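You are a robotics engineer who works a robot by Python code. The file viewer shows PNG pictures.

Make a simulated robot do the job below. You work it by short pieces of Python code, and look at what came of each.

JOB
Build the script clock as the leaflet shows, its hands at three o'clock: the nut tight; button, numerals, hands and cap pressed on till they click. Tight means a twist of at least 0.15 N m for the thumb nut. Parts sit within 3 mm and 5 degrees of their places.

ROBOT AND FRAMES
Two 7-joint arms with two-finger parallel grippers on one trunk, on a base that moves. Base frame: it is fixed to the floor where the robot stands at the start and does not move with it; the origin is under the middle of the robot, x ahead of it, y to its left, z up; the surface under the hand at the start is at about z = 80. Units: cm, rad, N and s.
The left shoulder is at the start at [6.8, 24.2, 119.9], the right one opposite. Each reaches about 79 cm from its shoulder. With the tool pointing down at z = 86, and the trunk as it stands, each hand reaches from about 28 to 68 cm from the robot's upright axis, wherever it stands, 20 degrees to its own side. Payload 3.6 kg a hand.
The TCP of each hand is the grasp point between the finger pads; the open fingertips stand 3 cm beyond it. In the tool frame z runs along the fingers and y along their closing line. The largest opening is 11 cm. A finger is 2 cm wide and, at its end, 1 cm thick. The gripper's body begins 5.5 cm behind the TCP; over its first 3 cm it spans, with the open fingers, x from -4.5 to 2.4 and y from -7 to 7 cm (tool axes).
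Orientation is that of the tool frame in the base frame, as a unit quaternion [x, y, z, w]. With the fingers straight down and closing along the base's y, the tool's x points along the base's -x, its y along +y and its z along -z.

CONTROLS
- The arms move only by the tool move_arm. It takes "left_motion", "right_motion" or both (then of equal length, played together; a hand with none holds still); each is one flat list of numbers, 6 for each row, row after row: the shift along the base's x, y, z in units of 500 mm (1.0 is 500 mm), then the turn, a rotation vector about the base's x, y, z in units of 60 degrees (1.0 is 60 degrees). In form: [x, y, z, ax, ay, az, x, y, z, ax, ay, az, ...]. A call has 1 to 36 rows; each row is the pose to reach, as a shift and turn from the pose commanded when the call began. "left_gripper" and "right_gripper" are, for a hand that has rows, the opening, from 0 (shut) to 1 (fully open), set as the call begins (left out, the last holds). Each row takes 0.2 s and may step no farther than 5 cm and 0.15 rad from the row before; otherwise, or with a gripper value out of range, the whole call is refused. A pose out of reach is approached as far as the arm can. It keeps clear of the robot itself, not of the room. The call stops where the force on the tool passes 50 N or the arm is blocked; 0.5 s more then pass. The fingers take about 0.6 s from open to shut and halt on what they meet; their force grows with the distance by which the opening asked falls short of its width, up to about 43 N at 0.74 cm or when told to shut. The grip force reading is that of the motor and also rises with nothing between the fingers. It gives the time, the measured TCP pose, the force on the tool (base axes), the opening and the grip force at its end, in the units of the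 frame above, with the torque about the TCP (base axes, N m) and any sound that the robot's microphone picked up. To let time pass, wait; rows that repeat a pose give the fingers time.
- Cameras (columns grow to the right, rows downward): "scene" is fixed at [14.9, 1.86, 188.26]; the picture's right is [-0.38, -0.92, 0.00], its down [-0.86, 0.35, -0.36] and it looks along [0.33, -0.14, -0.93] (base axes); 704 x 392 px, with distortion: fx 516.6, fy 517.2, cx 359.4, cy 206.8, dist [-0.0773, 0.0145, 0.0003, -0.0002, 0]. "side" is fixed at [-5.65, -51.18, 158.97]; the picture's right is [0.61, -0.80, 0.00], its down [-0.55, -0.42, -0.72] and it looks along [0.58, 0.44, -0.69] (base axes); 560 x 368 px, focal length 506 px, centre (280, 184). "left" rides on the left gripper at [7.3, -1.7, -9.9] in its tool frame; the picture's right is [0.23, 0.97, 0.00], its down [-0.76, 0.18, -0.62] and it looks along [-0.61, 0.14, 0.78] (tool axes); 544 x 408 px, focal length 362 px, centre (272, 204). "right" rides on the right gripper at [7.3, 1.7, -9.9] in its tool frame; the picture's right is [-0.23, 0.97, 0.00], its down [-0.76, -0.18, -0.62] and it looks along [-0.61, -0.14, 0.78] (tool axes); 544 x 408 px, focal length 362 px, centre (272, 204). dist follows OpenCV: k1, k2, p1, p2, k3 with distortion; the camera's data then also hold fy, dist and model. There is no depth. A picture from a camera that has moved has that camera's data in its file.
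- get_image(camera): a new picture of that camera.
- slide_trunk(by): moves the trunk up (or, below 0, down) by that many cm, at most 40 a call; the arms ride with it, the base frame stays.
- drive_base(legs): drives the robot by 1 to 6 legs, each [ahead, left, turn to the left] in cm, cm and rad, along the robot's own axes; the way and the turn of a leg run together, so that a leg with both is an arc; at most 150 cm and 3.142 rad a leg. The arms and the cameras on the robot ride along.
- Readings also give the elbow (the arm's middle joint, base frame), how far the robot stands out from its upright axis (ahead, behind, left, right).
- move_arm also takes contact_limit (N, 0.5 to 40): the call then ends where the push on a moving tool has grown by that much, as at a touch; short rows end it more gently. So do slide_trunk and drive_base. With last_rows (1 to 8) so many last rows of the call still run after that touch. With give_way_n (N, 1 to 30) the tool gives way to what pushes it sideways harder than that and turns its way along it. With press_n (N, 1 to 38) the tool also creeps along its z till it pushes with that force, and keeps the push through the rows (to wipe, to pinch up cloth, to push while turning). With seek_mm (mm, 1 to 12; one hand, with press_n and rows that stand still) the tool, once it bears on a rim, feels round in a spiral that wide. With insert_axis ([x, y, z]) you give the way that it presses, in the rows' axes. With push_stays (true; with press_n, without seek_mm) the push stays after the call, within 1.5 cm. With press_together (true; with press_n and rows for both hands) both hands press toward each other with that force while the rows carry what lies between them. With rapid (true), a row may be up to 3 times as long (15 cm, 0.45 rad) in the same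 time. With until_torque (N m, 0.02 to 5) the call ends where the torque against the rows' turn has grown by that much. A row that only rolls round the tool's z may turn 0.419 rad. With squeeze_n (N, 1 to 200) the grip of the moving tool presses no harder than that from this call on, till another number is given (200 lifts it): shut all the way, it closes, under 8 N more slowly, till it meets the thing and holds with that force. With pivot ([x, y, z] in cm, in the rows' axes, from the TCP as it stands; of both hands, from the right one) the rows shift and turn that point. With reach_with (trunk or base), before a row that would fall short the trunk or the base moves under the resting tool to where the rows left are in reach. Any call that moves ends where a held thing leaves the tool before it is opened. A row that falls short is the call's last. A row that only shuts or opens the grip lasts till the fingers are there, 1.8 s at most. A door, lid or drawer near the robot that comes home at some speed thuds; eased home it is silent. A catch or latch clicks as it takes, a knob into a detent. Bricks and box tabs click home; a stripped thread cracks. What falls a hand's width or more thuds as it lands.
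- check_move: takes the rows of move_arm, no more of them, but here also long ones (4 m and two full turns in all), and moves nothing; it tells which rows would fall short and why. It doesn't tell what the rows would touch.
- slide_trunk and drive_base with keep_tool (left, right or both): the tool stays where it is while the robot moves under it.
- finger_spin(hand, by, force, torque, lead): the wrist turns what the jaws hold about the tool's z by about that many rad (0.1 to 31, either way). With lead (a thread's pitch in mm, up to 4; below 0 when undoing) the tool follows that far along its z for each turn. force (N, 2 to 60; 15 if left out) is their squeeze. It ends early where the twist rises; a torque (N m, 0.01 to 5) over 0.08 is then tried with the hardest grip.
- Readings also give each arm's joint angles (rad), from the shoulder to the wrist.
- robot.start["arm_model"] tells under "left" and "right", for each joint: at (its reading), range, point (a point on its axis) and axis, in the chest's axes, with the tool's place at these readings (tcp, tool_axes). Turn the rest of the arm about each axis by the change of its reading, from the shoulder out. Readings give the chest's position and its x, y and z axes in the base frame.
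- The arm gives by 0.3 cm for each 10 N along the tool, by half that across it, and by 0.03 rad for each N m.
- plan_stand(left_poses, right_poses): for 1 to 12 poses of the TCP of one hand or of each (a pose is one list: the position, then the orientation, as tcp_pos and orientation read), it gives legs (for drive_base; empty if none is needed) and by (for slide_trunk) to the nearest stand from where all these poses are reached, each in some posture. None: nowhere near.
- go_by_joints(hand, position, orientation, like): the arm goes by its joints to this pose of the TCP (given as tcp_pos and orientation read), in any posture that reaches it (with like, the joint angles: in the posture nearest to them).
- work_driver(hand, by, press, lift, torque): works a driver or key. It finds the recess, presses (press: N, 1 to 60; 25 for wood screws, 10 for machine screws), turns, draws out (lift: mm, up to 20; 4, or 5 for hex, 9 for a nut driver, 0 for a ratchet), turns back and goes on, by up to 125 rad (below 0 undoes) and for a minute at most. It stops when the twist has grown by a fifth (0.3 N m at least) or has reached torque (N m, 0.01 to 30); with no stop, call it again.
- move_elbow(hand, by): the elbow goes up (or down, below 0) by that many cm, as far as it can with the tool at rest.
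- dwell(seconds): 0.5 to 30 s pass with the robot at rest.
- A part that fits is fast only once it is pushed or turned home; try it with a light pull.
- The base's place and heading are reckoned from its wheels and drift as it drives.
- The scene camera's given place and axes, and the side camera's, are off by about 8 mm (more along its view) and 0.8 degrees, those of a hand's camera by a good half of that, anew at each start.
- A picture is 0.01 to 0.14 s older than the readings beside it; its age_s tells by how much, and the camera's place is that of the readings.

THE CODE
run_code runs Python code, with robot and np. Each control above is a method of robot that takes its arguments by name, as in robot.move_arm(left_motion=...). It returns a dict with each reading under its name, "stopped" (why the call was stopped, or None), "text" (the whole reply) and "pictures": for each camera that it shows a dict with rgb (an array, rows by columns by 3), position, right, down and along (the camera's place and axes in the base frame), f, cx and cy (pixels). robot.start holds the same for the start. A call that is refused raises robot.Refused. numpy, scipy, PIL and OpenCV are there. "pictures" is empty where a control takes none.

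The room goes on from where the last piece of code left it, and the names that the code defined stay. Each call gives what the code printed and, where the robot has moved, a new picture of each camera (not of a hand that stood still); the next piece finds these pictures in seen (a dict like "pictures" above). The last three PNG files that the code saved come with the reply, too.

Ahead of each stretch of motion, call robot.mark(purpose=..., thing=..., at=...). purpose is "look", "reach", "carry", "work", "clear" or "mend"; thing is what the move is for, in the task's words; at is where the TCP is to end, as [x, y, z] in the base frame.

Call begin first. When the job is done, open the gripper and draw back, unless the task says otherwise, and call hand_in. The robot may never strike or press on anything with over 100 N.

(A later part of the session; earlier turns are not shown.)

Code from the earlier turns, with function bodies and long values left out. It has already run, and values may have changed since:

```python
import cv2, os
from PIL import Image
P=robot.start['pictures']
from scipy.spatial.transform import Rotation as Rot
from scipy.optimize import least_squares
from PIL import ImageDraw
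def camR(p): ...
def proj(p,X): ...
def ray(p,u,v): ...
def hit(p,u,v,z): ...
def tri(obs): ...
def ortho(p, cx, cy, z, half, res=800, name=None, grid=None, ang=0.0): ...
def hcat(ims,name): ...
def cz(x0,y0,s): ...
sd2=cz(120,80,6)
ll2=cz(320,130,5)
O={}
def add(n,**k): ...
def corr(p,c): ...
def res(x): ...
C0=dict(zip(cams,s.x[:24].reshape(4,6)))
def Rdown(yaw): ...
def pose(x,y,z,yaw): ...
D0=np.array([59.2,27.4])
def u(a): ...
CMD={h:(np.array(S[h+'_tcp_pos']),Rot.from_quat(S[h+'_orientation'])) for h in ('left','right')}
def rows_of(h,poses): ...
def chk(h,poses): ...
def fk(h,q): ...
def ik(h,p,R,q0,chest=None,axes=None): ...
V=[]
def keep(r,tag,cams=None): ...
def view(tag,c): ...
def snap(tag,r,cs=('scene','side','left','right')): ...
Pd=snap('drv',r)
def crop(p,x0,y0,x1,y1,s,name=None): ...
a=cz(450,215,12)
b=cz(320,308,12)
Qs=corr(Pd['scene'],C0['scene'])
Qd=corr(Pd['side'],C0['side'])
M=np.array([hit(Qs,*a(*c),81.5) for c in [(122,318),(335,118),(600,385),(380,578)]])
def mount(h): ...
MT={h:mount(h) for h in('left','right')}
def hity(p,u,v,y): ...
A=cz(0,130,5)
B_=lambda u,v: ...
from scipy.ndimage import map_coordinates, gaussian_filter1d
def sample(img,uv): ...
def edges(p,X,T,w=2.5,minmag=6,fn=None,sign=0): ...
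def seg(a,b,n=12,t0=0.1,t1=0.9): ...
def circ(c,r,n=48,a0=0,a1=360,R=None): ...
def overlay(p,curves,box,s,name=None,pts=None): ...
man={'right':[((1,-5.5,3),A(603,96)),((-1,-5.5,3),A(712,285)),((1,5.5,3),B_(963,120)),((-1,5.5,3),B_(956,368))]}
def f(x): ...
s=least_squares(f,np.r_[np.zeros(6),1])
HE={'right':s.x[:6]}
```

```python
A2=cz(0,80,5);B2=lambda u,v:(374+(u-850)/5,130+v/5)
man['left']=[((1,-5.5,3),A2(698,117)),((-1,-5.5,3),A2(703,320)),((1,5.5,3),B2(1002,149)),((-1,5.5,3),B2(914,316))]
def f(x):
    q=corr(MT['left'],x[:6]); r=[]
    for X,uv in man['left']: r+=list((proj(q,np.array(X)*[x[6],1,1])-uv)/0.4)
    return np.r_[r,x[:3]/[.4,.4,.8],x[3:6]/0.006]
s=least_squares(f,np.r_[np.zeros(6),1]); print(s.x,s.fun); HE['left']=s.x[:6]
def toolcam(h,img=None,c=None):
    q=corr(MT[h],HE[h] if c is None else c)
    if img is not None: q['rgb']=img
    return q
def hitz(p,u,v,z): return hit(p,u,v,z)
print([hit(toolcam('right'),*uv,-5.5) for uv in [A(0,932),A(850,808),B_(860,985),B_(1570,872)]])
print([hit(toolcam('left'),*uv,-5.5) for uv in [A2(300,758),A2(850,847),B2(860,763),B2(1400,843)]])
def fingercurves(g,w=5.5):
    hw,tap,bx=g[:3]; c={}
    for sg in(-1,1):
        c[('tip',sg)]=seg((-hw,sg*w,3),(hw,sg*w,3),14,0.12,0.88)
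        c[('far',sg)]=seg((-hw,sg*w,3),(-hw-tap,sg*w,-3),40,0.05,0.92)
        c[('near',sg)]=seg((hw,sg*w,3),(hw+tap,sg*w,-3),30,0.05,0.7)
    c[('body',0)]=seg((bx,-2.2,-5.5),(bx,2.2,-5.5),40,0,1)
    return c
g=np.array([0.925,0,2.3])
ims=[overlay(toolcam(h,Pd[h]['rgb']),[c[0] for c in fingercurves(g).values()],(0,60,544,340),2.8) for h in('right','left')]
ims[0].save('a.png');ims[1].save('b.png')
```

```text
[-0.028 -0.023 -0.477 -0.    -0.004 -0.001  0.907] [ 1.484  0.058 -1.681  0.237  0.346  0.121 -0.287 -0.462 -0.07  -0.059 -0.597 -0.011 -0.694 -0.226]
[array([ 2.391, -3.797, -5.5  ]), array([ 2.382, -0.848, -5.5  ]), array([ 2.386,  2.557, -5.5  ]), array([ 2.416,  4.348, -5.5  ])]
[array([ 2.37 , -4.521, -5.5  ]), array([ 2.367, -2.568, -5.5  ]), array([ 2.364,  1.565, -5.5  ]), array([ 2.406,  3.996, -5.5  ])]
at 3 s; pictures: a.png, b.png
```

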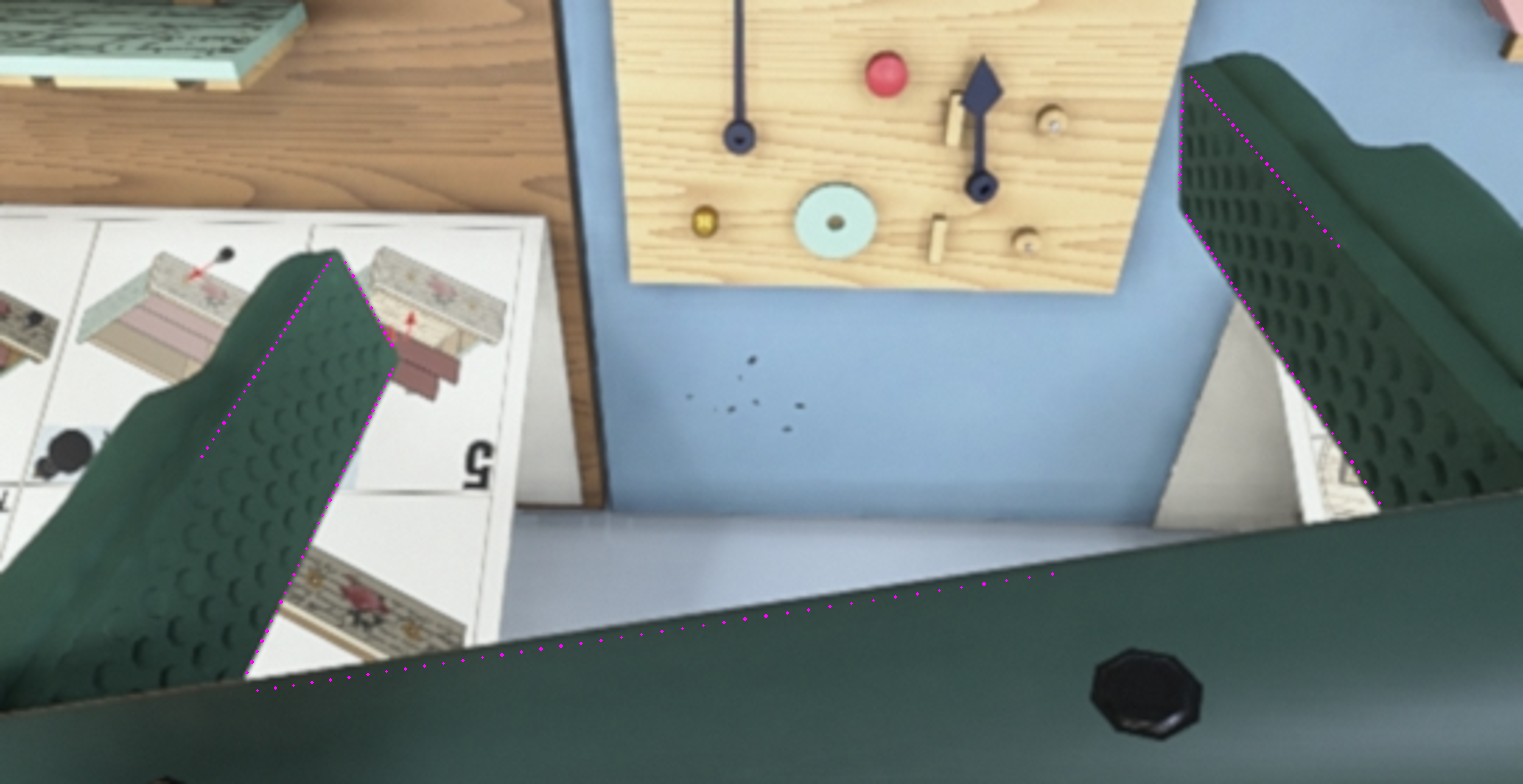

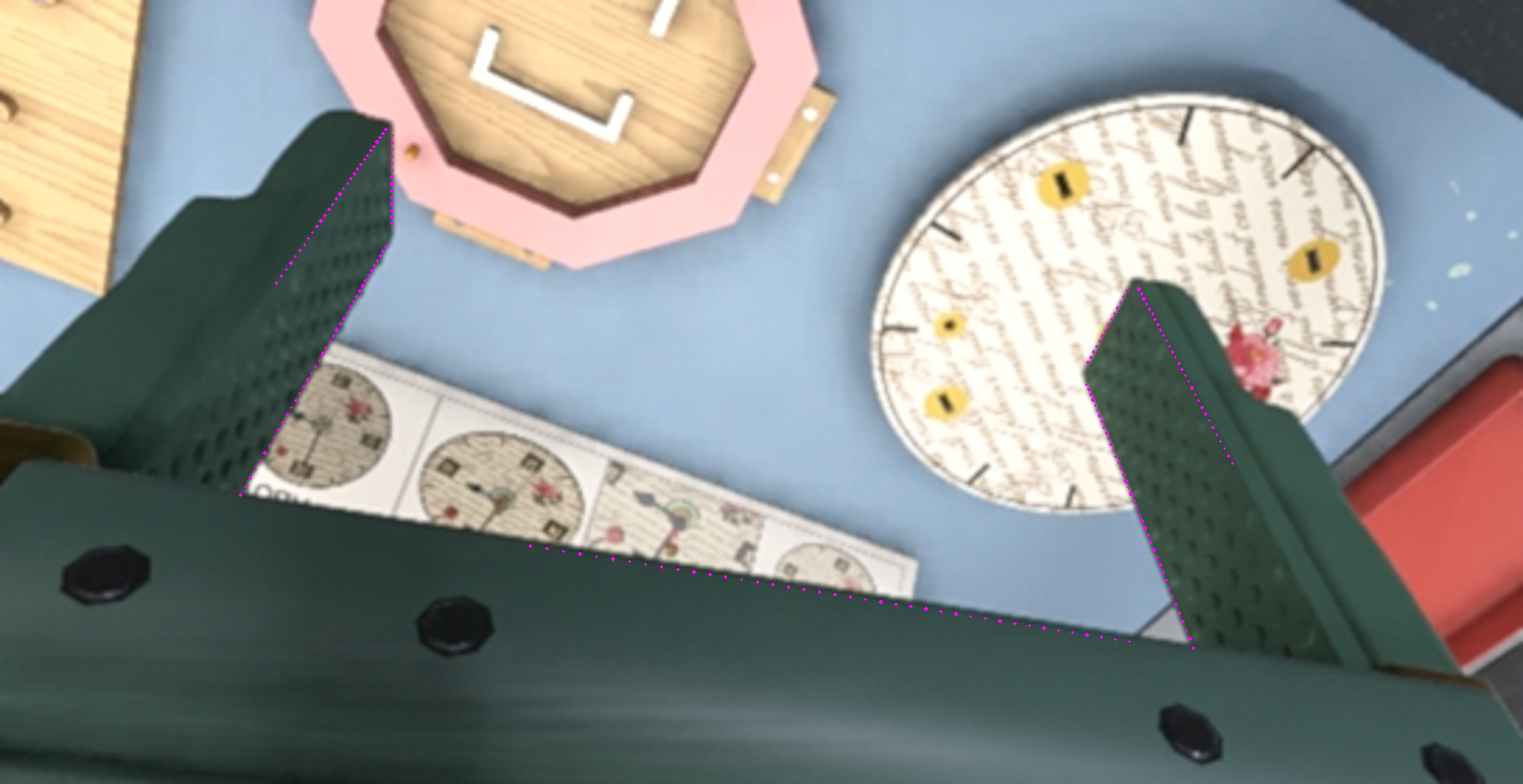

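```python
g=np.array([0.925,0,2.385])
for it in range(3):
    E=[]
    for h in('right','left'):
        for t in('start','drv'):
            q=toolcam(h,view(t,h)['p']['rgb'])
            for k,(X,T) in fingercurves(g).items():
                uv,n,ok,mag=edges(q,X,T,w=2.5,minmag=2 if k[0]=='near' else 12)
                E.append((h,k,uv,n,ok))
    def f(x,split=False):
        c={'right':x[:6],'left':x[6:12]}; cv=fingercurves(x[12:]); r=[]
        for h,k,uv,n,ok in E:
            r.append((((proj(toolcam(h,c=c[h]),cv[k][0])-uv)*n).sum(1))[ok]/(0.6 if k[0]=='near' else 0.3))
        if split: return r
        return np.concatenate(r+[x[:3]/[.4,.4,.8],x[3:6]/0.006,x[6:9]/[.4,.4,.8],x[9:12]/0.006,[x[13]/0.02]])
    s=least_squares(f,np.r_[HE['right'],HE['left'],g],loss='soft_l1')
    HE['right'],HE['left'],g=s.x[:6],s.x[6:12],s.x[12:]
print(HE['right'].round(4).tolist(),HE['left'].round(4).tolist(),g)
for e,r_ in zip(E,f(s.x,True)): print(e[0],e[1],len(r_),np.round(np.median(r_)*0.3,2),np.round(np.std(r_)*0.3,2),end=' | ')
print(np.sqrt(np.diag(np.linalg.inv(s.jac.T@s.jac))).round(4).tolist())
print(toolcam('right'),toolcam('left'))
```

```text
[0.2288, 0.1637, 1.3158, 0.0031, -0.0048, -0.007] [0.0642, 0.0412, -0.5073, 0.0034, -0.0103, 0.0011] [0.955 0.016 2.32 ]
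right ('tip', -1) 14 -0.01 0.11 | right ('far', -1) 40 0.05 0.15 | right ('near', -1) 29 -0.09 0.26 | right ('tip', 1) 14 0.05 0.11 | right ('far', 1) 40 0.02 0.22 | right ('near', 1) 29 -0.05 0.39 | right ('body', 0) 39 -0.02 0.12 | right ('tip', -1) 13 0.06 0.32 | right ('far', -1) 40 0.04 0.13 | right ('near', -1) 29 -0.06 0.1 | right ('tip', 1) 14 -0.06 0.11 | right ('far', 1) 40 -0.01 0.11 | right ('near', 1) 27 -0.11 0.31 | right ('body', 0) 40 0.02 0.09 | left ('tip', -1) 14 0.02 0.03 | left ('far', -1) 39 0.11 0.28 | left ('near', -1) 28 -0.09 0.09 | left ('tip', 1) 14 0.06 0.11 | left ('far', 1) 39 0.01 0.08 | left ('near', 1) 29 -0.09 0.08 | left ('body', 0) 40 -0.03 0.37 | left ('tip', -1) 14 -0.0 0.1 | left ('far', -1) 39 0.12 0.29 | left ('near', -1) 28 -0.0 0.07 | left ('tip', 1) 14 0.07 0.17 | left ('far', 1) 39 0.1 0.09 | left ('near', 1) 29 -0.16 0.41 | left ('body', 0) 40 -0.01 0.2 | [0.0132, 0.011, 0.0033, 0.001, 0.0009, 0.0003, 0.0184, 0.0137, 0.0039, 0.0011, 0.0011, 0.0005, 0.0029, 0.0059, 0.0089]
{'position': array([ 6.295,  1.706, -8.983]), 'right': array([-0.226,  0.974,  0.008]), 'down': array([-0.765, -0.173, -0.621]), 'along': array([-0.603, -0.147,  0.784]), 'f': 362.2, 'cx': 272.0, 'cy': 204.0} {'position': array([  7.561,  -1.702, -10.332]), 'right': array([0.222, 0.975, 0.007]), 'down': array([-0.764,  0.178, -0.62 ]), 'along': array([-0.606,  0.132,  0.784]), 'f': 362.2, 'cx': 272.0, 'cy': 204.0}
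at 3 s; pictures: none, as the robot has not moved
```

```python
def toolpose_from_cam(h,p):
    m=MT[h]; Rt=camR(p).T@camR(m)   # world<-tool
    return p['position']-Rt@m['position'],Rot.from_matrix(Rt)
def est_tool(h,r,p=None):
    a,Ra=np.array(r[h+'_tcp_pos']),Rot.from_quat(r[h+'_orientation'])
    if p is None: return a,Ra
    b,Rb=toolpose_from_cam(h,p)
    return (a+b)/2,Rot.from_rotvec(0.3*(Ra*Rb.inv()).as_rotvec())*Rb
def worldcam(h,pos,R,img=None):
    q=toolcam(h); M=R.as_matrix(); o=dict(q)
    o['position']=pos+M@q['position']
    for k in('right','down','along'): o[k]=M@q[k]
    if img is not None: o['rgb']=img
    return o
def wcam(tag,h):
    v=view(tag,h)
    if 'pose' not in v: v['pose']=est_tool(h,v['r'],v['p'])
    return worldcam(h,*v['pose'],v['p']['rgb'])
def yaw_of(R):
    M=R.as_matrix(); return np.degrees(np.arctan2(-M[0,1],M[1,1]))
def tilt_of(R):
    return np.degrees(R.as_matrix()[:2,2])
for h in('left','right'):
    p_,R_=est_tool(h,view('drv',h)['r'],view('drv',h)['p']); CMD[h]=(p_,Rdown(yaw_of(R_))); print(h,p_,yaw_of(R_),tilt_of(R_))
def dense(h,wps,rnd=4.0):
    pts=[CMD[h][0]]+[np.array(w[0],float) for w in wps]; Rs=[CMD[h][1]]+[w[1] for w in wps]
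    D=[];n=len(pts)
    L=[max(np.linalg.norm(pts[i+1]-pts[i]),(Rs[i+1]*Rs[i].inv()).magnitude()*30,1e-6) for i in range(n-1)]
    cum=np.r_[0,np.cumsum(L)]; ss=np.linspace(0,cum[-1],600)
    rv=[np.zeros(3)]
    for i in range(1,n):
        v=(Rs[i]*Rs[0].inv()).as_rotvec(); a=np.linalg.norm(v)
        if a>1e-6:
            alt=v-2*np.pi*v/a
            if np.linalg.norm(alt-rv[-1])<np.linalg.norm(v-rv[-1]): v=alt
        rv.append(v)
    Y=np.c_[np.array(pts),np.array(rv)]
    Z=np.stack([np.interp(ss,cum,Y[:,k]) for k in range(6)],1)
    for i in range(1,n-1):   # round corners
        d=min(rnd,L[i-1]*0.5,L[i]*0.5); m=np.abs(ss-cum[i])<d
        a=np.array([np.interp(cum[i]-d,cum,Y[:,k]) for k in range(6)]); b=np.array([np.interp(cum[i]+d,cum,Y[:,k]) for k in range(6)])
        t=((ss[m]-cum[i]+d)/(2*d))[:,None]; Z[m]=(1-t)**2*a+2*t*(1-t)*Y[i]+t*t*b
    return Z,cum[-1]
def ease(n):
    t=np.arange(1,n+1)/n; a=0.25
    s=np.where(t<a,t*t/(2*a),np.where(t>1-a,(1-a)-(1-t)**2/(2*a),t-a/2))/(1-a); return s
def plan(paths,step=3.6,n=None,rnd=4.0,lin=False):
    Zs={h:dense(h,w,rnd) for h,w in paths.items()}
    if n is None: n=int(min(36,max(2,np.ceil(max(z[1] for z in Zs.values())/step/(1 if lin else 0.75)))))
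    s=np.arange(1,n+1)/n if lin else ease(n); out={}
    for h,(Z,L) in Zs.items():
        Y=np.stack([np.interp(s,np.linspace(0,1,len(Z)),Z[:,k]) for k in range(6)],1)
        Y[:,:3]=(Y[:,:3]-CMD[h][0])/50; Y[:,3:]/=np.pi/3
        out[h+'_motion']=[float(v) for v in Y.ravel()]
    return out
def brief(r,hs):
    o=f"t={r['time_s']} stopped={r['stopped']}"
    for h in hs:
        R=Rot.from_quat(r[h+'_orientation'])
        o+=f"\n {h}: pos {r[h+'_tcp_pos']} cmd {CMD[h][0].round(2)} yaw {yaw_of(R):.1f} tilt {tilt_of(R).round(1)} F {r[h+'_contact_force']} M {r[h+'_moment']} w {r[h+'_grip_width']} gf {r[h+'_gripper_force']} q {r[h+'_joint angles']}"
    known=('time_s','left_','right_','trunk travel','robot x','stands out','chest ')
    ex=[l for l in r['text'].split('\n') if not l.startswith(known)]
    if ex: o+='\n '+'\n '.join(ex)
    print(o)
LAST=None
def go(paths,tag=None,step=3.6,n=None,rnd=4.0,lin=False,check=False,hold=0,cs=None,**kw):
    global LAST
    m=plan(paths,step,n,rnd,lin)
    if hold:
        for k in m: m[k]+=m[k][-6:]*hold
    if check:
        t=robot.check_move(**m)['text']
        if 'every row' not in t: print('CHECK:',t); return None
    r=robot.move_arm(**m,**kw); LAST=r
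    for h,w in paths.items():
        if r['stopped'] or any(k in kw for k in('press_n','give_way_n')):
            CMD[h]=(np.array(r[h+'_tcp_pos']),w[-1][1] if (w[-1][1]*Rot.from_quat(r[h+'_orientation']).inv()).magnitude()<0.02 else Rot.from_quat(r[h+'_orientation']))
        else: CMD[h]=(np.array(w[-1][0],float),w[-1][1])
    brief(r,list(paths))
    if tag:
        snap(tag,r,cs or (['scene','side']+list(paths)))
        for h in paths: view(tag,h)['cmd']=CMD[h]
    return r
phi=68
mc=np.array([33.97,-34.56])
Lh=np.r_[D0+14.5*u(phi),99]
robot.mark(purpose='reach',thing='movement',at=[*map(float,mc),90.5])
r=go({'right':[((36,-35,101),Rdown(14)),((*mc,90.5),Rdown(19))],'left':[((56,31,109),Rdown(48)),(Lh,Rdown(phi))]},'m1',check=True,right_gripper=0.72)
```

```text
left [ 41.597   3.946 114.796] -0.19602048770629327 [-0.086  0.084]
right [ 45.26  -37.336 114.774] -0.055078822044774225 [-0.077  0.004]
t=6.7 stopped=None
 right: pos [33.92, -34.69, 90.51] cmd [ 33.97 -34.56  90.5 ] yaw 18.8 tilt [ 0.1 -0.1] F [0.3, 0.2, -0.2] M [0.01, 0.02, -0.04] w 7.9 gf 0.1 q [1.33, 1.749, -1.653, 2.361, 1.689, -1.431, 0.744]
 left: pos [64.72, 41.0, 99.17] cmd [64.63 40.84 99.  ] yaw 68.0 tilt [-0.  -0.2] F [0.0, 0.5, 0.4] M [-0.02, -0.01, -0.01] w 11.02 gf 0.1 q [1.906, 0.768, -1.981, 1.257, -1.833, 1.627, -2.0]
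 left joints allow a turn about the tool's z of: [0.873, -5.061]
 right joints allow a turn about the tool's z of: [2.269, -3.665]
at 7 s; pictures: scene, right, left, side
```

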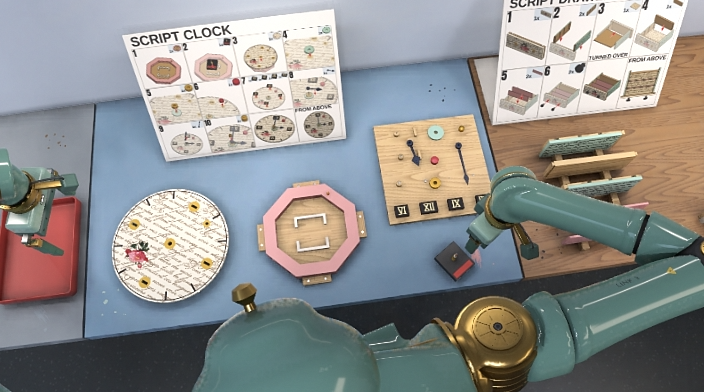

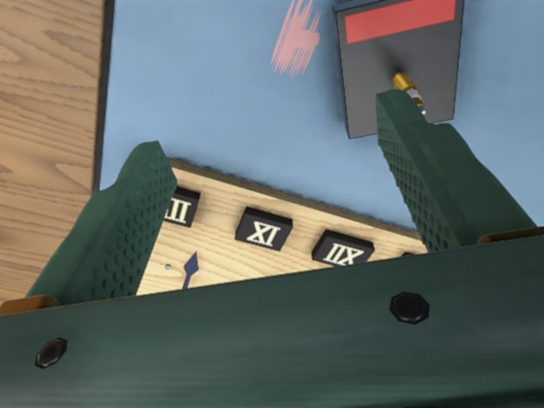

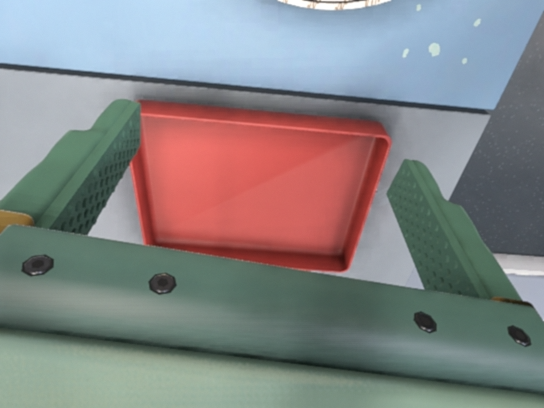

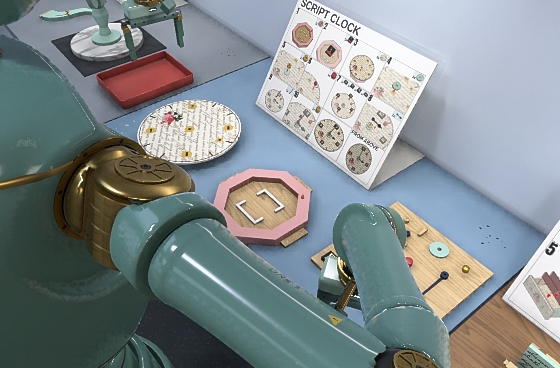

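```python
print(r['text'])
q=wcam('m1','right'); ps=view('m1','scene')['p']
d=np.abs(ps['rgb'].astype(int)-Pd['scene']['rgb'].astype(int)).sum(2)
Image.fromarray(np.clip(d*2,0,255).astype(np.uint8)).resize((1408,784)).save('b.png')
hcat([crop(q,310,0,490,160,5),crop(ps,420,225,490,295,11)],'a.png')
```

```text
time_s: 6.7
left_tcp_pos: [64.72, 41.0, 99.17]
left_orientation: [-0.559, 0.829, -0.001, -0.001]
left_contact_force: [0.0, 0.5, 0.4]
left_moment: [-0.02, -0.01, -0.01]
left_grip_width: 11.02
left_gripper_force: 0.1
left_joint angles: [1.906, 0.768, -1.981, 1.257, -1.833, 1.627, -2.0]
left_elbow: [37.83, 50.37, 123.36]
right_tcp_pos: [33.92, -34.69, 90.51]
right_orientation: [-0.163, 0.987, -0.001, 0.001]
right_contact_force: [0.3, 0.2, -0.2]
right_moment: [0.01, 0.02, -0.04]
right_grip_width: 7.9
right_gripper_force: 0.1
right_joint angles: [1.33, 1.749, -1.653, 2.361, 1.689, -1.431, 0.744]
right_elbow: [10.91, -48.59, 120.39]
left joints allow a turn about the tool's z of: [0.873, -5.061]
right joints allow a turn about the tool's z of: [2.269, -3.665]
trunk travel left (down, up): [-31.5, 44.9]
robot x, y, heading: [7.27, 6.69, -0.004]
stands out: [64.7, 32.3, 51.1, 62.0]
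chest position: [11.83, 6.64, 119.98]
chest axes: [[0.9907, -0.003, -0.136], [0.0031, 1.0, 0.0], [0.136, -0.0005, 0.9907]]
at 7 s; pictures: b.png, a.png
```

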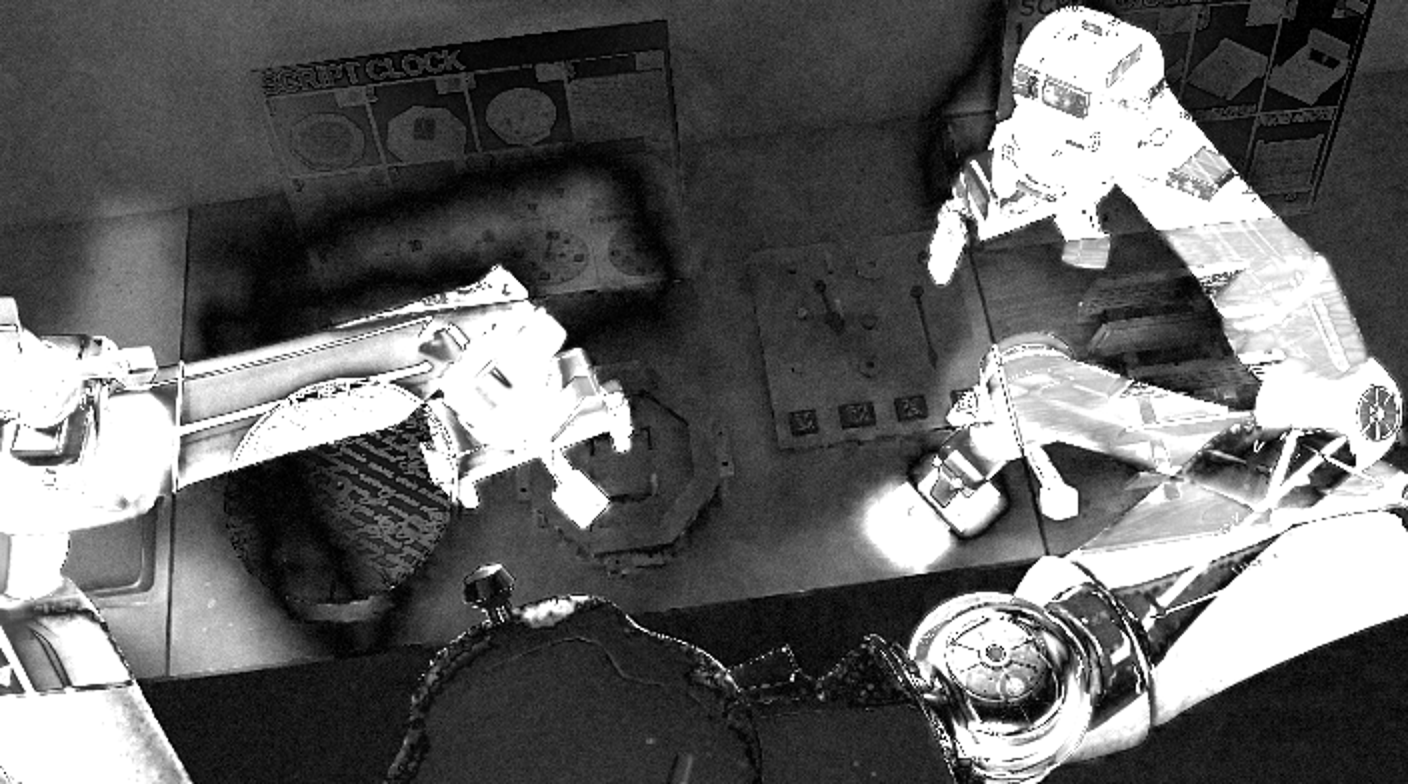

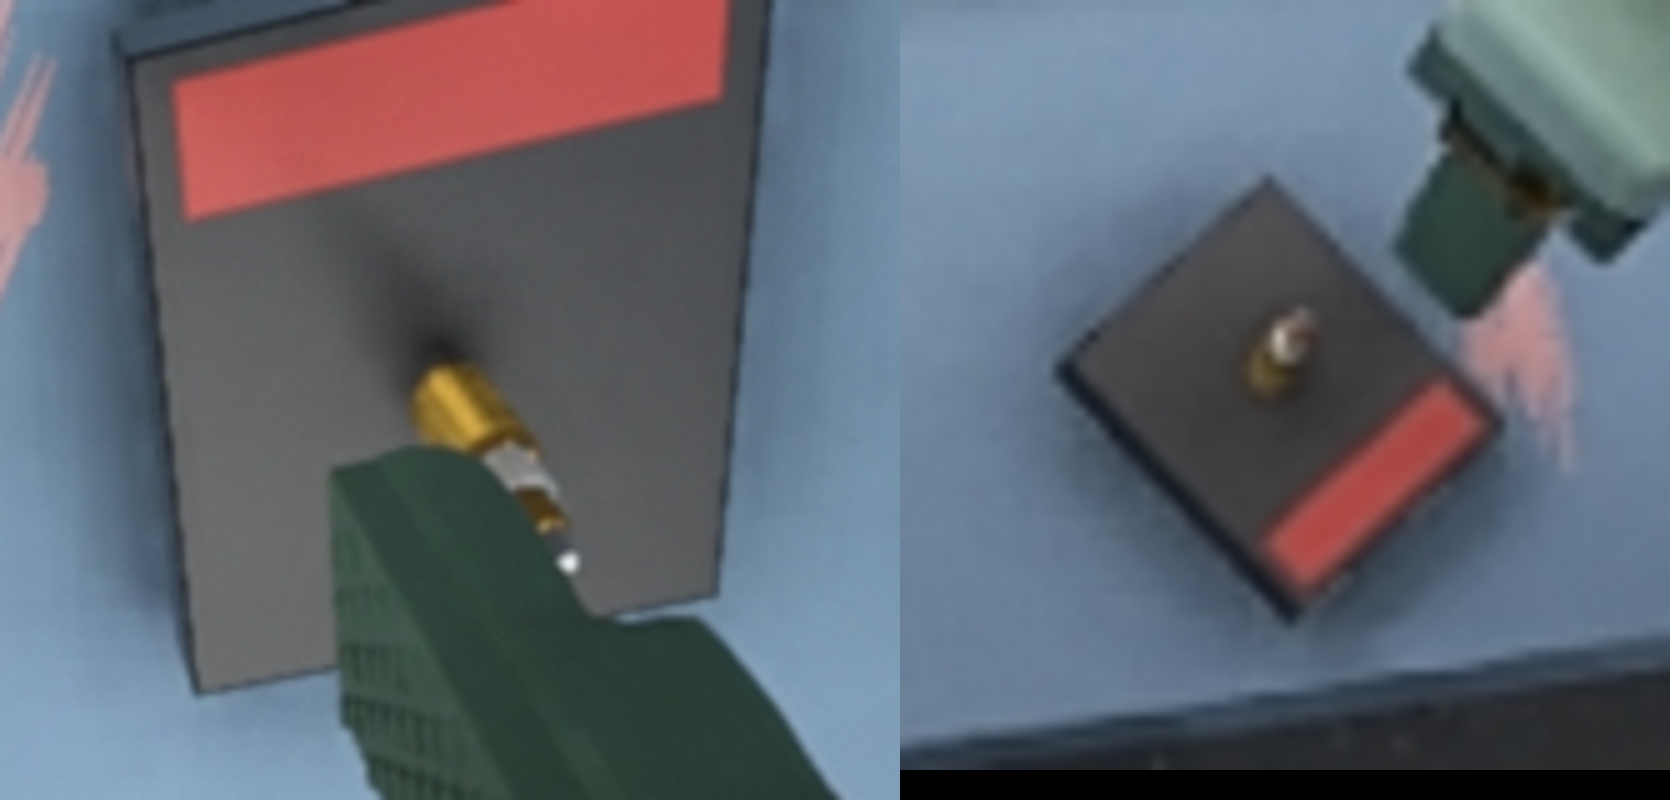

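```python
def R2(a): a=np.radians(a); return np.array([[np.cos(a),-np.sin(a)],[np.sin(a),np.cos(a)]])
def loc(x,y,th,pts,z):
    pts=np.asarray(pts,float); return np.c_[pts@R2(th).T+[x,y],np.full(len(pts),z)]
def poly_edges(Vt,h,n=10,closed=True,t0=.12,t1=.88):
    # Vt CCW seen from above (material on the left); returns (X,T,h)
    out=[]
    for i in range(len(Vt) if closed else len(Vt)-1):
        X,T=seg(Vt[i],Vt[(i+1)%len(Vt)],n,t0,t1); out.append((X,T,h))
    return out
def rect(a,b,ox=0,oy=0): return np.array([[a+ox,b+oy],[-a+ox,b+oy],[-a+ox,-b+oy],[a+ox,-b+oy]])
def octa(ap): a=np.radians(22.5+45*np.arange(8)); return np.c_[np.cos(a),np.sin(a)]*ap/np.cos(np.radians(22.5))
def m_case(p):
    x,y,th,z,ao,ai=p
    return poly_edges(loc(x,y,th,octa(ao),z),1.9)+poly_edges(loc(x,y,th,octa(ai)[::-1],z),1.5)
def m_board(p):
    x,y,th,z,a,b=p; return poly_edges(loc(x,y,th,rect(a,b),z),0.8,24,True,.04,.96)
def m_box(p,h=1.5):
    x,y,th,z,a,b=p; return poly_edges(loc(x,y,th,rect(a,b),z),h,12)
def m_tile(p): return m_box(p,0.7)
def m_dial(p):
    x,y,th,z,r,rs,ry,rp,ap,ry2,rc=p; out=[(*circ((x,y,z),r,90),0.4)]
    for k in range(4): out.append((*circ((x+rs*u(th+90*k)[0],y+rs*u(th+90*k)[1],z),ry,20),0))
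    out.append((*circ((x+rp*u(th+ap)[0],y+rp*u(th+ap)[1],z),ry2,16),0)); out.append((*circ((x,y,z),rc,20),0))
    return out
def robotmask(p,cam):
    im=cv2.GaussianBlur(p['rgb'],(0,0),1.0).astype(int); R,G,B=im[...,0],im[...,1],im[...,2]
    m=(G>R+10)&(G>B-6)&(G<(135 if cam in('left','right') else 256))
    m=cv2.morphologyEx(m.astype(np.uint8),cv2.MORPH_OPEN,np.ones((3,3),np.uint8))
    return cv2.dilate(m,np.ones((7,7),np.uint8))>0
def measure(q,cam,curves,w=2.0,minmag=8,thin=(0.6,3.2),mask=None):
    out=[]
    for X,T,h in curves:
        uv,n,ok,mag=edges(q,X,T,w,minmag)
        if h:
            N=np.c_[T[:,1],-T[:,0],0*T[:,0]]; vis=((q['position']-X)*N).sum(1)>0
            wd=np.abs(((proj(q,X-[0,0,h])-proj(q,X))*n).sum(1)); ok&=~(vis&(wd>thin[0])&(wd<thin[1]))
        if mask is not None:
            iu=np.clip(uv.astype(int),0,[mask.shape[1]-1,mask.shape[0]-1]); ok&=~mask[iu[:,1],iu[:,0]]
        out.append((uv,n,ok))
    return [np.concatenate([o[k] for o in out]) for k in range(3)]
def allX(curves): return np.concatenate([c[0] for c in curves])
OBJ={'case':[m_case,np.array([50.98,-2.15,-14.2,81.68,10.12,7.3])],
     'board':[m_board,np.array([54.62,-33.34,-14.2,80.53,12.36,12.13])],
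     'dial':[m_dial,np.array([59.2,27.4,-49.6,82.4,12.5,9.6,1.15,8.9,-32,0.75,1.1])],
     'mov':[m_box,np.array([33.0,-28.3,19,81.3,3.3,2.8])],
     'VI':[m_tile,np.array([47.37,-22.03,-14.2,81.3,1.3,1.4])],'XII':[m_tile,np.array([45.89,-27.91,-14.2,81.3,1.3,1.8])],
     'IX':[m_tile,np.array([44.38,-33.82,-14.2,81.3,1.3,1.6])],'III':[m_tile,np.array([42.9,-39.68,-14.2,81.3,1.3,1.3])]}
CF={'scene':C0['scene'].copy(),'side':C0['side'].copy()}
def anycam(tag,c):
    if c in CF: return corr(view(tag,c)['p'],CF[c])
    return wcam(tag,c)
def show(tag,c,names,box,s,name=None):
    return overlay(anycam(tag,c),[allX(OBJ[n][0](OBJ[n][1])) for n in names],box,s,name)
hcat([show('m1','right',OBJ,(140,0,490,300),2.5),show('drv','right',OBJ,(200,0,544,300),2.5)],'a.png')
show('m1','scene',OBJ,(100,100,520,310),3.5,'b.png'); show('drv','left',OBJ,(0,0,544,260),2.8,'c.png')
```

```text
at 7 s; pictures: a.png, b.png, c.png
```

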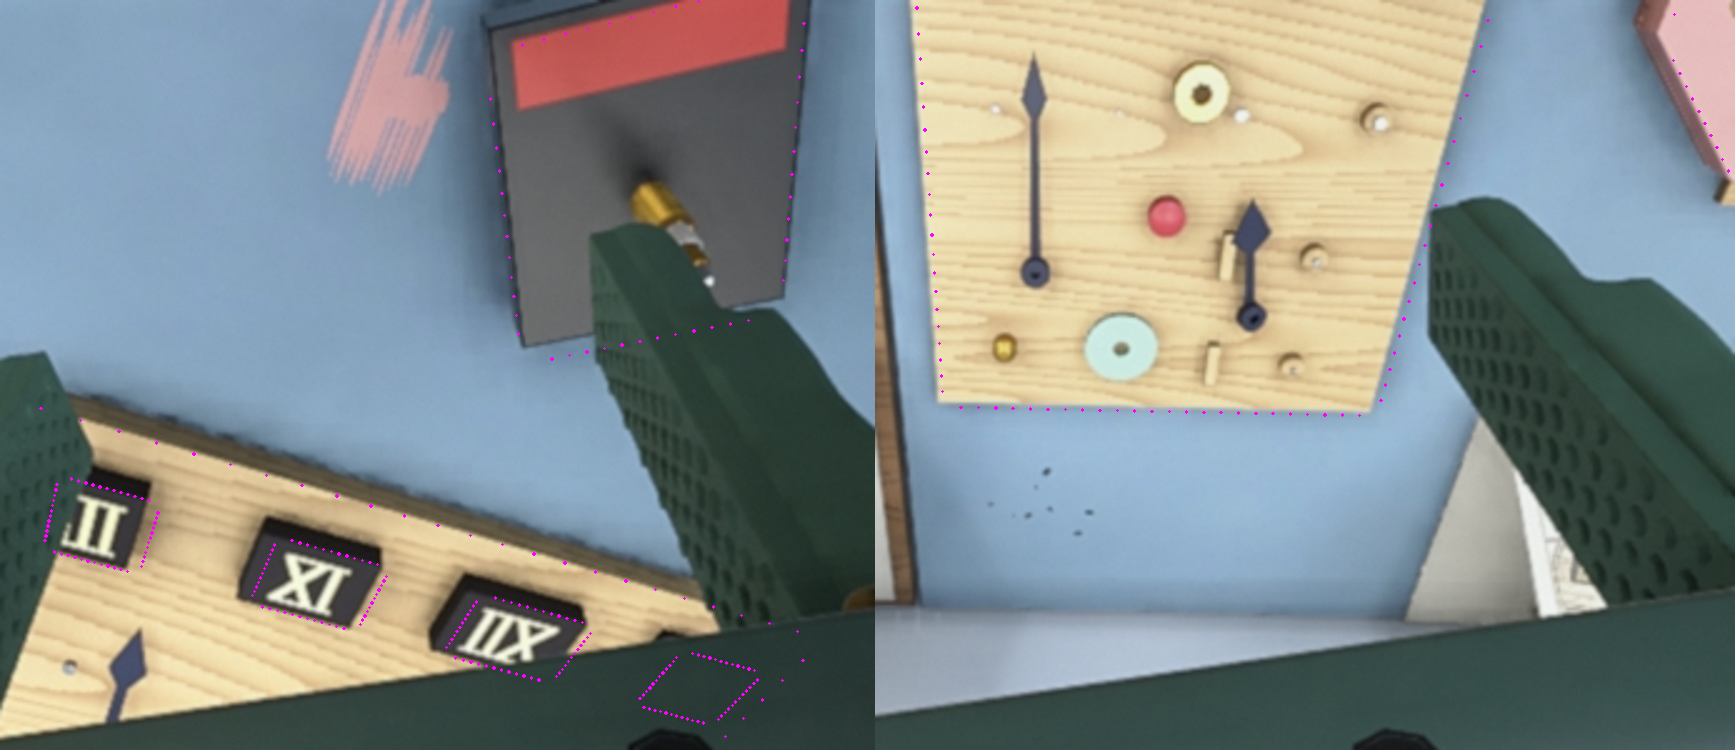

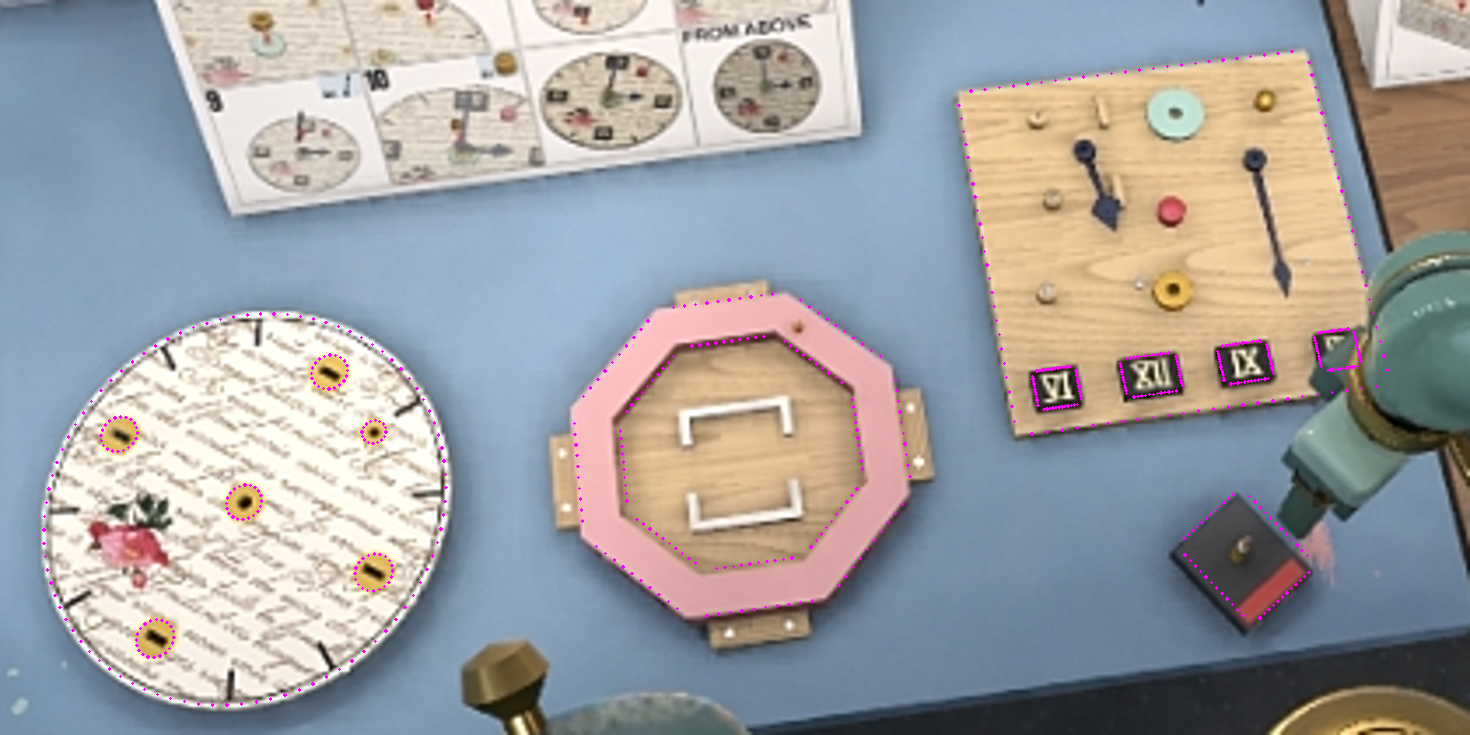

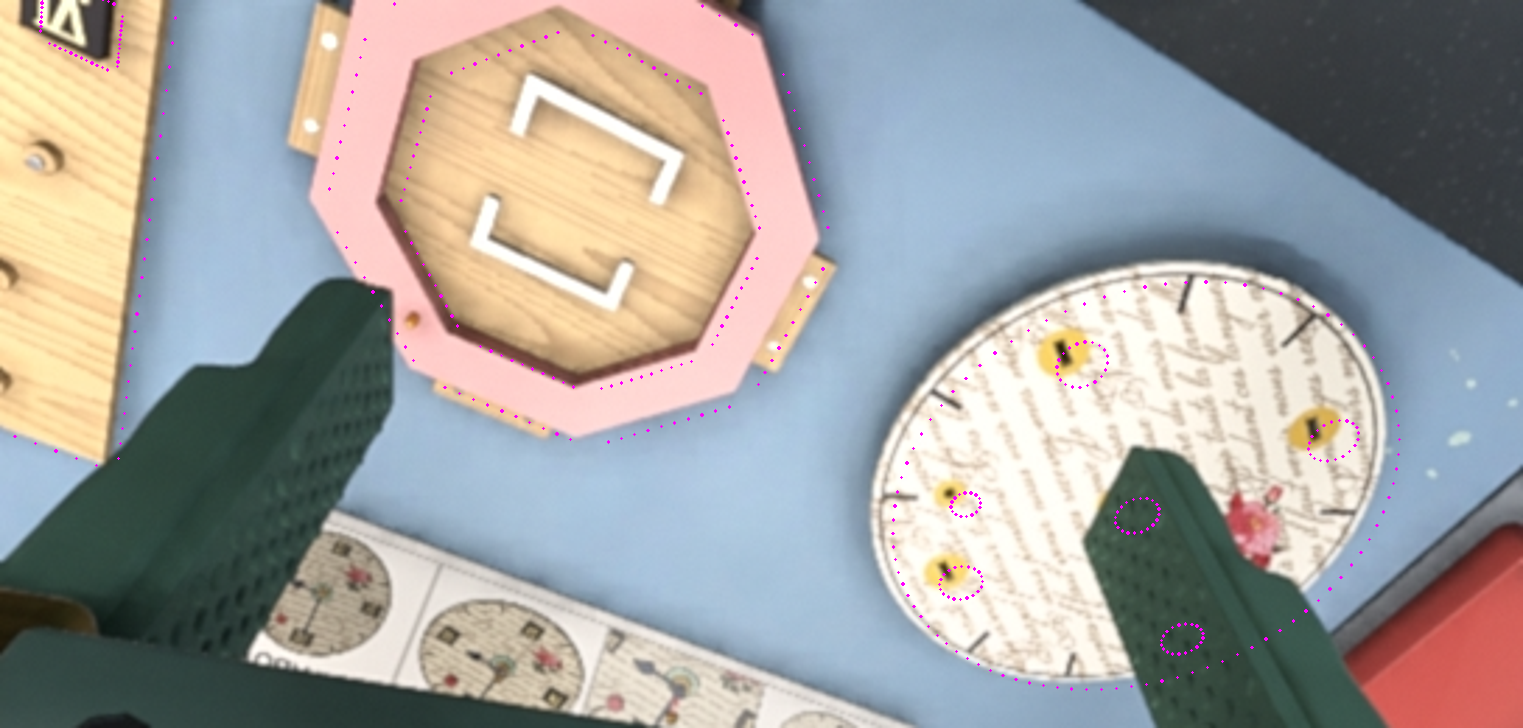

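```python
PT={}
def addp(n,tag,c,uv): PT.setdefault(n,{})[(tag,c)]=uv
for n,d in O.items():
    for c,uv in d.items(): addp(n,'start',c,uv)
t=cz(0,0,2.8)
for n,uv in dict(c0=(762,38),c1=(819,243),c2=(735,392),c3=(575,437),c4=(409,366),c5=(310,196),s3=(329,41),s4=(311,126),k0=(683,157),k1=(529,75),k2=(470,241),k3=(615,310),peg=(412,321),d6=(1312,428),d12=(945,571),d3=(1063,353),dpeg=(949,493),bTL=(107,461)).items(): addp(n,'drv','left',t(*uv))
t=cz(210,0,6)
for n,uv in dict(bTR=(91,966),bTL=(1130,990),washer=(532,838),nut=(723,226),button=(641,524),cap=(251,835),mhub=(325,657),hhub=(846,762),mtip=(321,123),htip=(846,478)).items(): addp(n,'drv','right',t(*uv))
t=cz(140,0,2.5)
for n,uv in dict(IX=(312,587),mtip=(140,629)).items(): addp(n,'m1','right',t(*uv))
t=cz(310,0,5)
for n,uv in dict(vNR=(132,62),vFR=(197,695),vFL=(718,595),vtip=(568,562)).items(): addp(n,'m1','right',t(*uv))
t=cz(420,225,11)
for n,uv in dict(vFL=(162,362),vFR=(368,175),vNR=(605,425),vtip=(408,313)).items(): addp(n,'m1','scene',t(*uv))
t=cz(100,100,3.5)
for n,uv in dict(c0=(690,618),c7=(828,600),c6=(909,506),c5=(893,366),c4=(790,293),c3=(657,310),c2=(570,408),c1=(583,540),peg=(798,326),k0=(691,533),k1=(803,517),k2=(789,397),k3=(680,412),s1=(729,633),s2=(789,625),s3=(918,461),s4=(910,408),d6=(156,638),d12=(329,372),d3=(373,572),dpeg=(374,432)).items(): addp(n,'m1','scene',t(*uv))
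addp('d3','start','side',sd2(400,443)); addp('dpeg','start','left',ll2(225,457))
def rawpose(tag,h):
    v=view(tag,h)
    if 'raw' not in v: v['raw']=est_tool(h,v['r'],v['p'])
    return v['raw']
def posed(tag,h,d,odo):
    p,R=rawpose(tag,h); p=p+d[:3]; R=Rot.from_rotvec(d[3:])*R
    if tag=='start': G=Rot.from_euler('z',odo[2]); p=G.apply(p)+[odo[0],odo[1],0]; R=G*R
    return p,R
hv=sorted({k for d in PT.values() for k in d if k[1] in('left','right')}); names=list(PT)
Xi=np.array([tri([(anycam(*k),*uv) for k,uv in PT[n].items()])[0] for n in names])
def unpack(x):
    cf={'scene':x[:6],'side':x[6:12]}; odo=x[12:15]; dv=x[15:15+6*len(hv)].reshape(-1,6); return cf,odo,dv,x[15+6*len(hv):].reshape(-1,3)
def res(x):
    cf,odo,dv,X=unpack(x); Q={k:worldcam(k[1],*posed(*k,dv[i],odo)) for i,k in enumerate(hv)}
    F={c:corr(P[c],cf[c]) for c in cf}; r=[]
    for j,n in enumerate(names):
        for k,uv in PT[n].items(): r+=list((proj(F[k[1]] if k[1] in F else Q[k],X[j])-uv)/0.4)
    for c in cf: r+=list(cf[c][:3]/[.6,.6,1.2])+list(cf[c][3:]/0.01)
    r+=list(odo/[.5,.5,.01])+list((dv/[.07,.07,.07,.002,.002,.002]).ravel())
    for g_ in ([f'c{i}' for i in range(8)],['bTL','bTR','bBR','bBL'],['VI','XII','IX','III'],['d6','d12','d3','dpeg'],['s1','s2','s3','s4'],['k0','k1','k2','k3'],['vFL','vFR','vNR']):
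        zc=np.array([X[names.index(n),2] for n in g_]); r+=list((zc-zc.mean())/0.02)
    return np.array(r)
s=least_squares(res,np.r_[CF['scene'],CF['side'],np.zeros(3+6*len(hv)),Xi.ravel()],loss='soft_l1')
cf,ODO,dv,X=unpack(s.x); CF={k:v.copy() for k,v in cf.items()}; X1=dict(zip(names,X)); print(CF,ODO,np.sqrt(np.mean(s.fun**2)))
for i,k in enumerate(hv): print(k,dv[i].round(4).tolist()); view(*k)['pose']=posed(*k,dv[i],ODO); view(*k)['d']=dv[i].copy()
print({n:X1[n].round(2).tolist() for n in names})
```

```text
{'scene': array([ 0.353,  0.355,  1.568, -0.009,  0.006,  0.001]), 'side': array([-0.277,  0.513,  0.577, -0.003, -0.003,  0.003])} [-0.063 -0.023 -0.003] 0.7154789763934635
('drv', 'left') [0.0089, 0.0126, 0.042, 0.0002, -0.0018, 0.0001]
('drv', 'right') [-0.0115, 0.0005, -0.0212, -0.0002, 0.0012, 0.0001]
('m1', 'right') [0.012, -0.0111, -0.0664, -0.0, 0.0005, 0.0001]
('start', 'left') [0.0098, -0.036, 0.0465, -0.0025, 0.0, 0.0001]
('start', 'right') [-0.0111, 0.0354, 0.0033, 0.0002, -0.0001, 0.0]
{'bTL': [69.01, -24.99, 80.66], 'bTR': [63.09, -48.3, 80.67], 'bBR': [39.4, -42.21, 80.66], 'bBL': [45.38, -19.01, 80.67], 'washer': [61.84, -37.77, 81.19], 'nut': [50.24, -32.08, 81.57], 'button': [55.32, -34.38, 81.56], 'cap': [60.35, -43.7, 81.36], 'mhub': [56.75, -41.14, 81.27], 'mtip': [47.09, -38.85, 80.8], 'hhub': [61.42, -30.94, 81.52], 'htip': [55.35, -30.35, 81.54], 'VI': [47.02, -22.45, 81.56], 'XII': [45.54, -28.25, 81.56], 'IX': [44.09, -34.05, 81.57], 'III': [42.6, -39.87, 81.56], 'c0': [42.04, 3.75, 81.86], 'c1': [49.24, 7.92, 81.86], 'c2': [57.18, 5.88, 81.86], 'c3': [61.35, -1.29, 81.86], 'c4': [59.23, -9.33, 81.86], 'c5': [52.12, -13.51, 81.86], 'c6': [44.08, -11.38, 81.86], 'c7': [39.92, -4.29, 81.86], 'peg': [56.58, -9.06, 82.58], 's1': [40.57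, 1.69, 80.59], 's2': [39.68, -1.8, 80.59], 's3': [46.16, -12.89, 80.59], 's4': [49.62, -13.77, 80.59], 'k0': [47.31, 1.63, 81.0], 'k1': [45.53, -4.97, 80.99], 'k2': [52.98, -6.98, 81.0], 'k3': [54.72, -0.33, 81.0], 'd6': [52.59, 33.24, 82.62], 'd12': [64.79, 18.93, 82.62], 'd3': [51.54, 20.05, 82.62], 'dpeg': [59.99, 17.48, 82.62], 'vNR': [30.43, -31.99, 81.13], 'vFR': [36.66, -29.93, 81.13], 'vFL': [34.88, -24.62, 81.13], 'vtip': [33.09, -28.24, 85.09]}
at 7 s; pictures: none, as the robot has not moved
```

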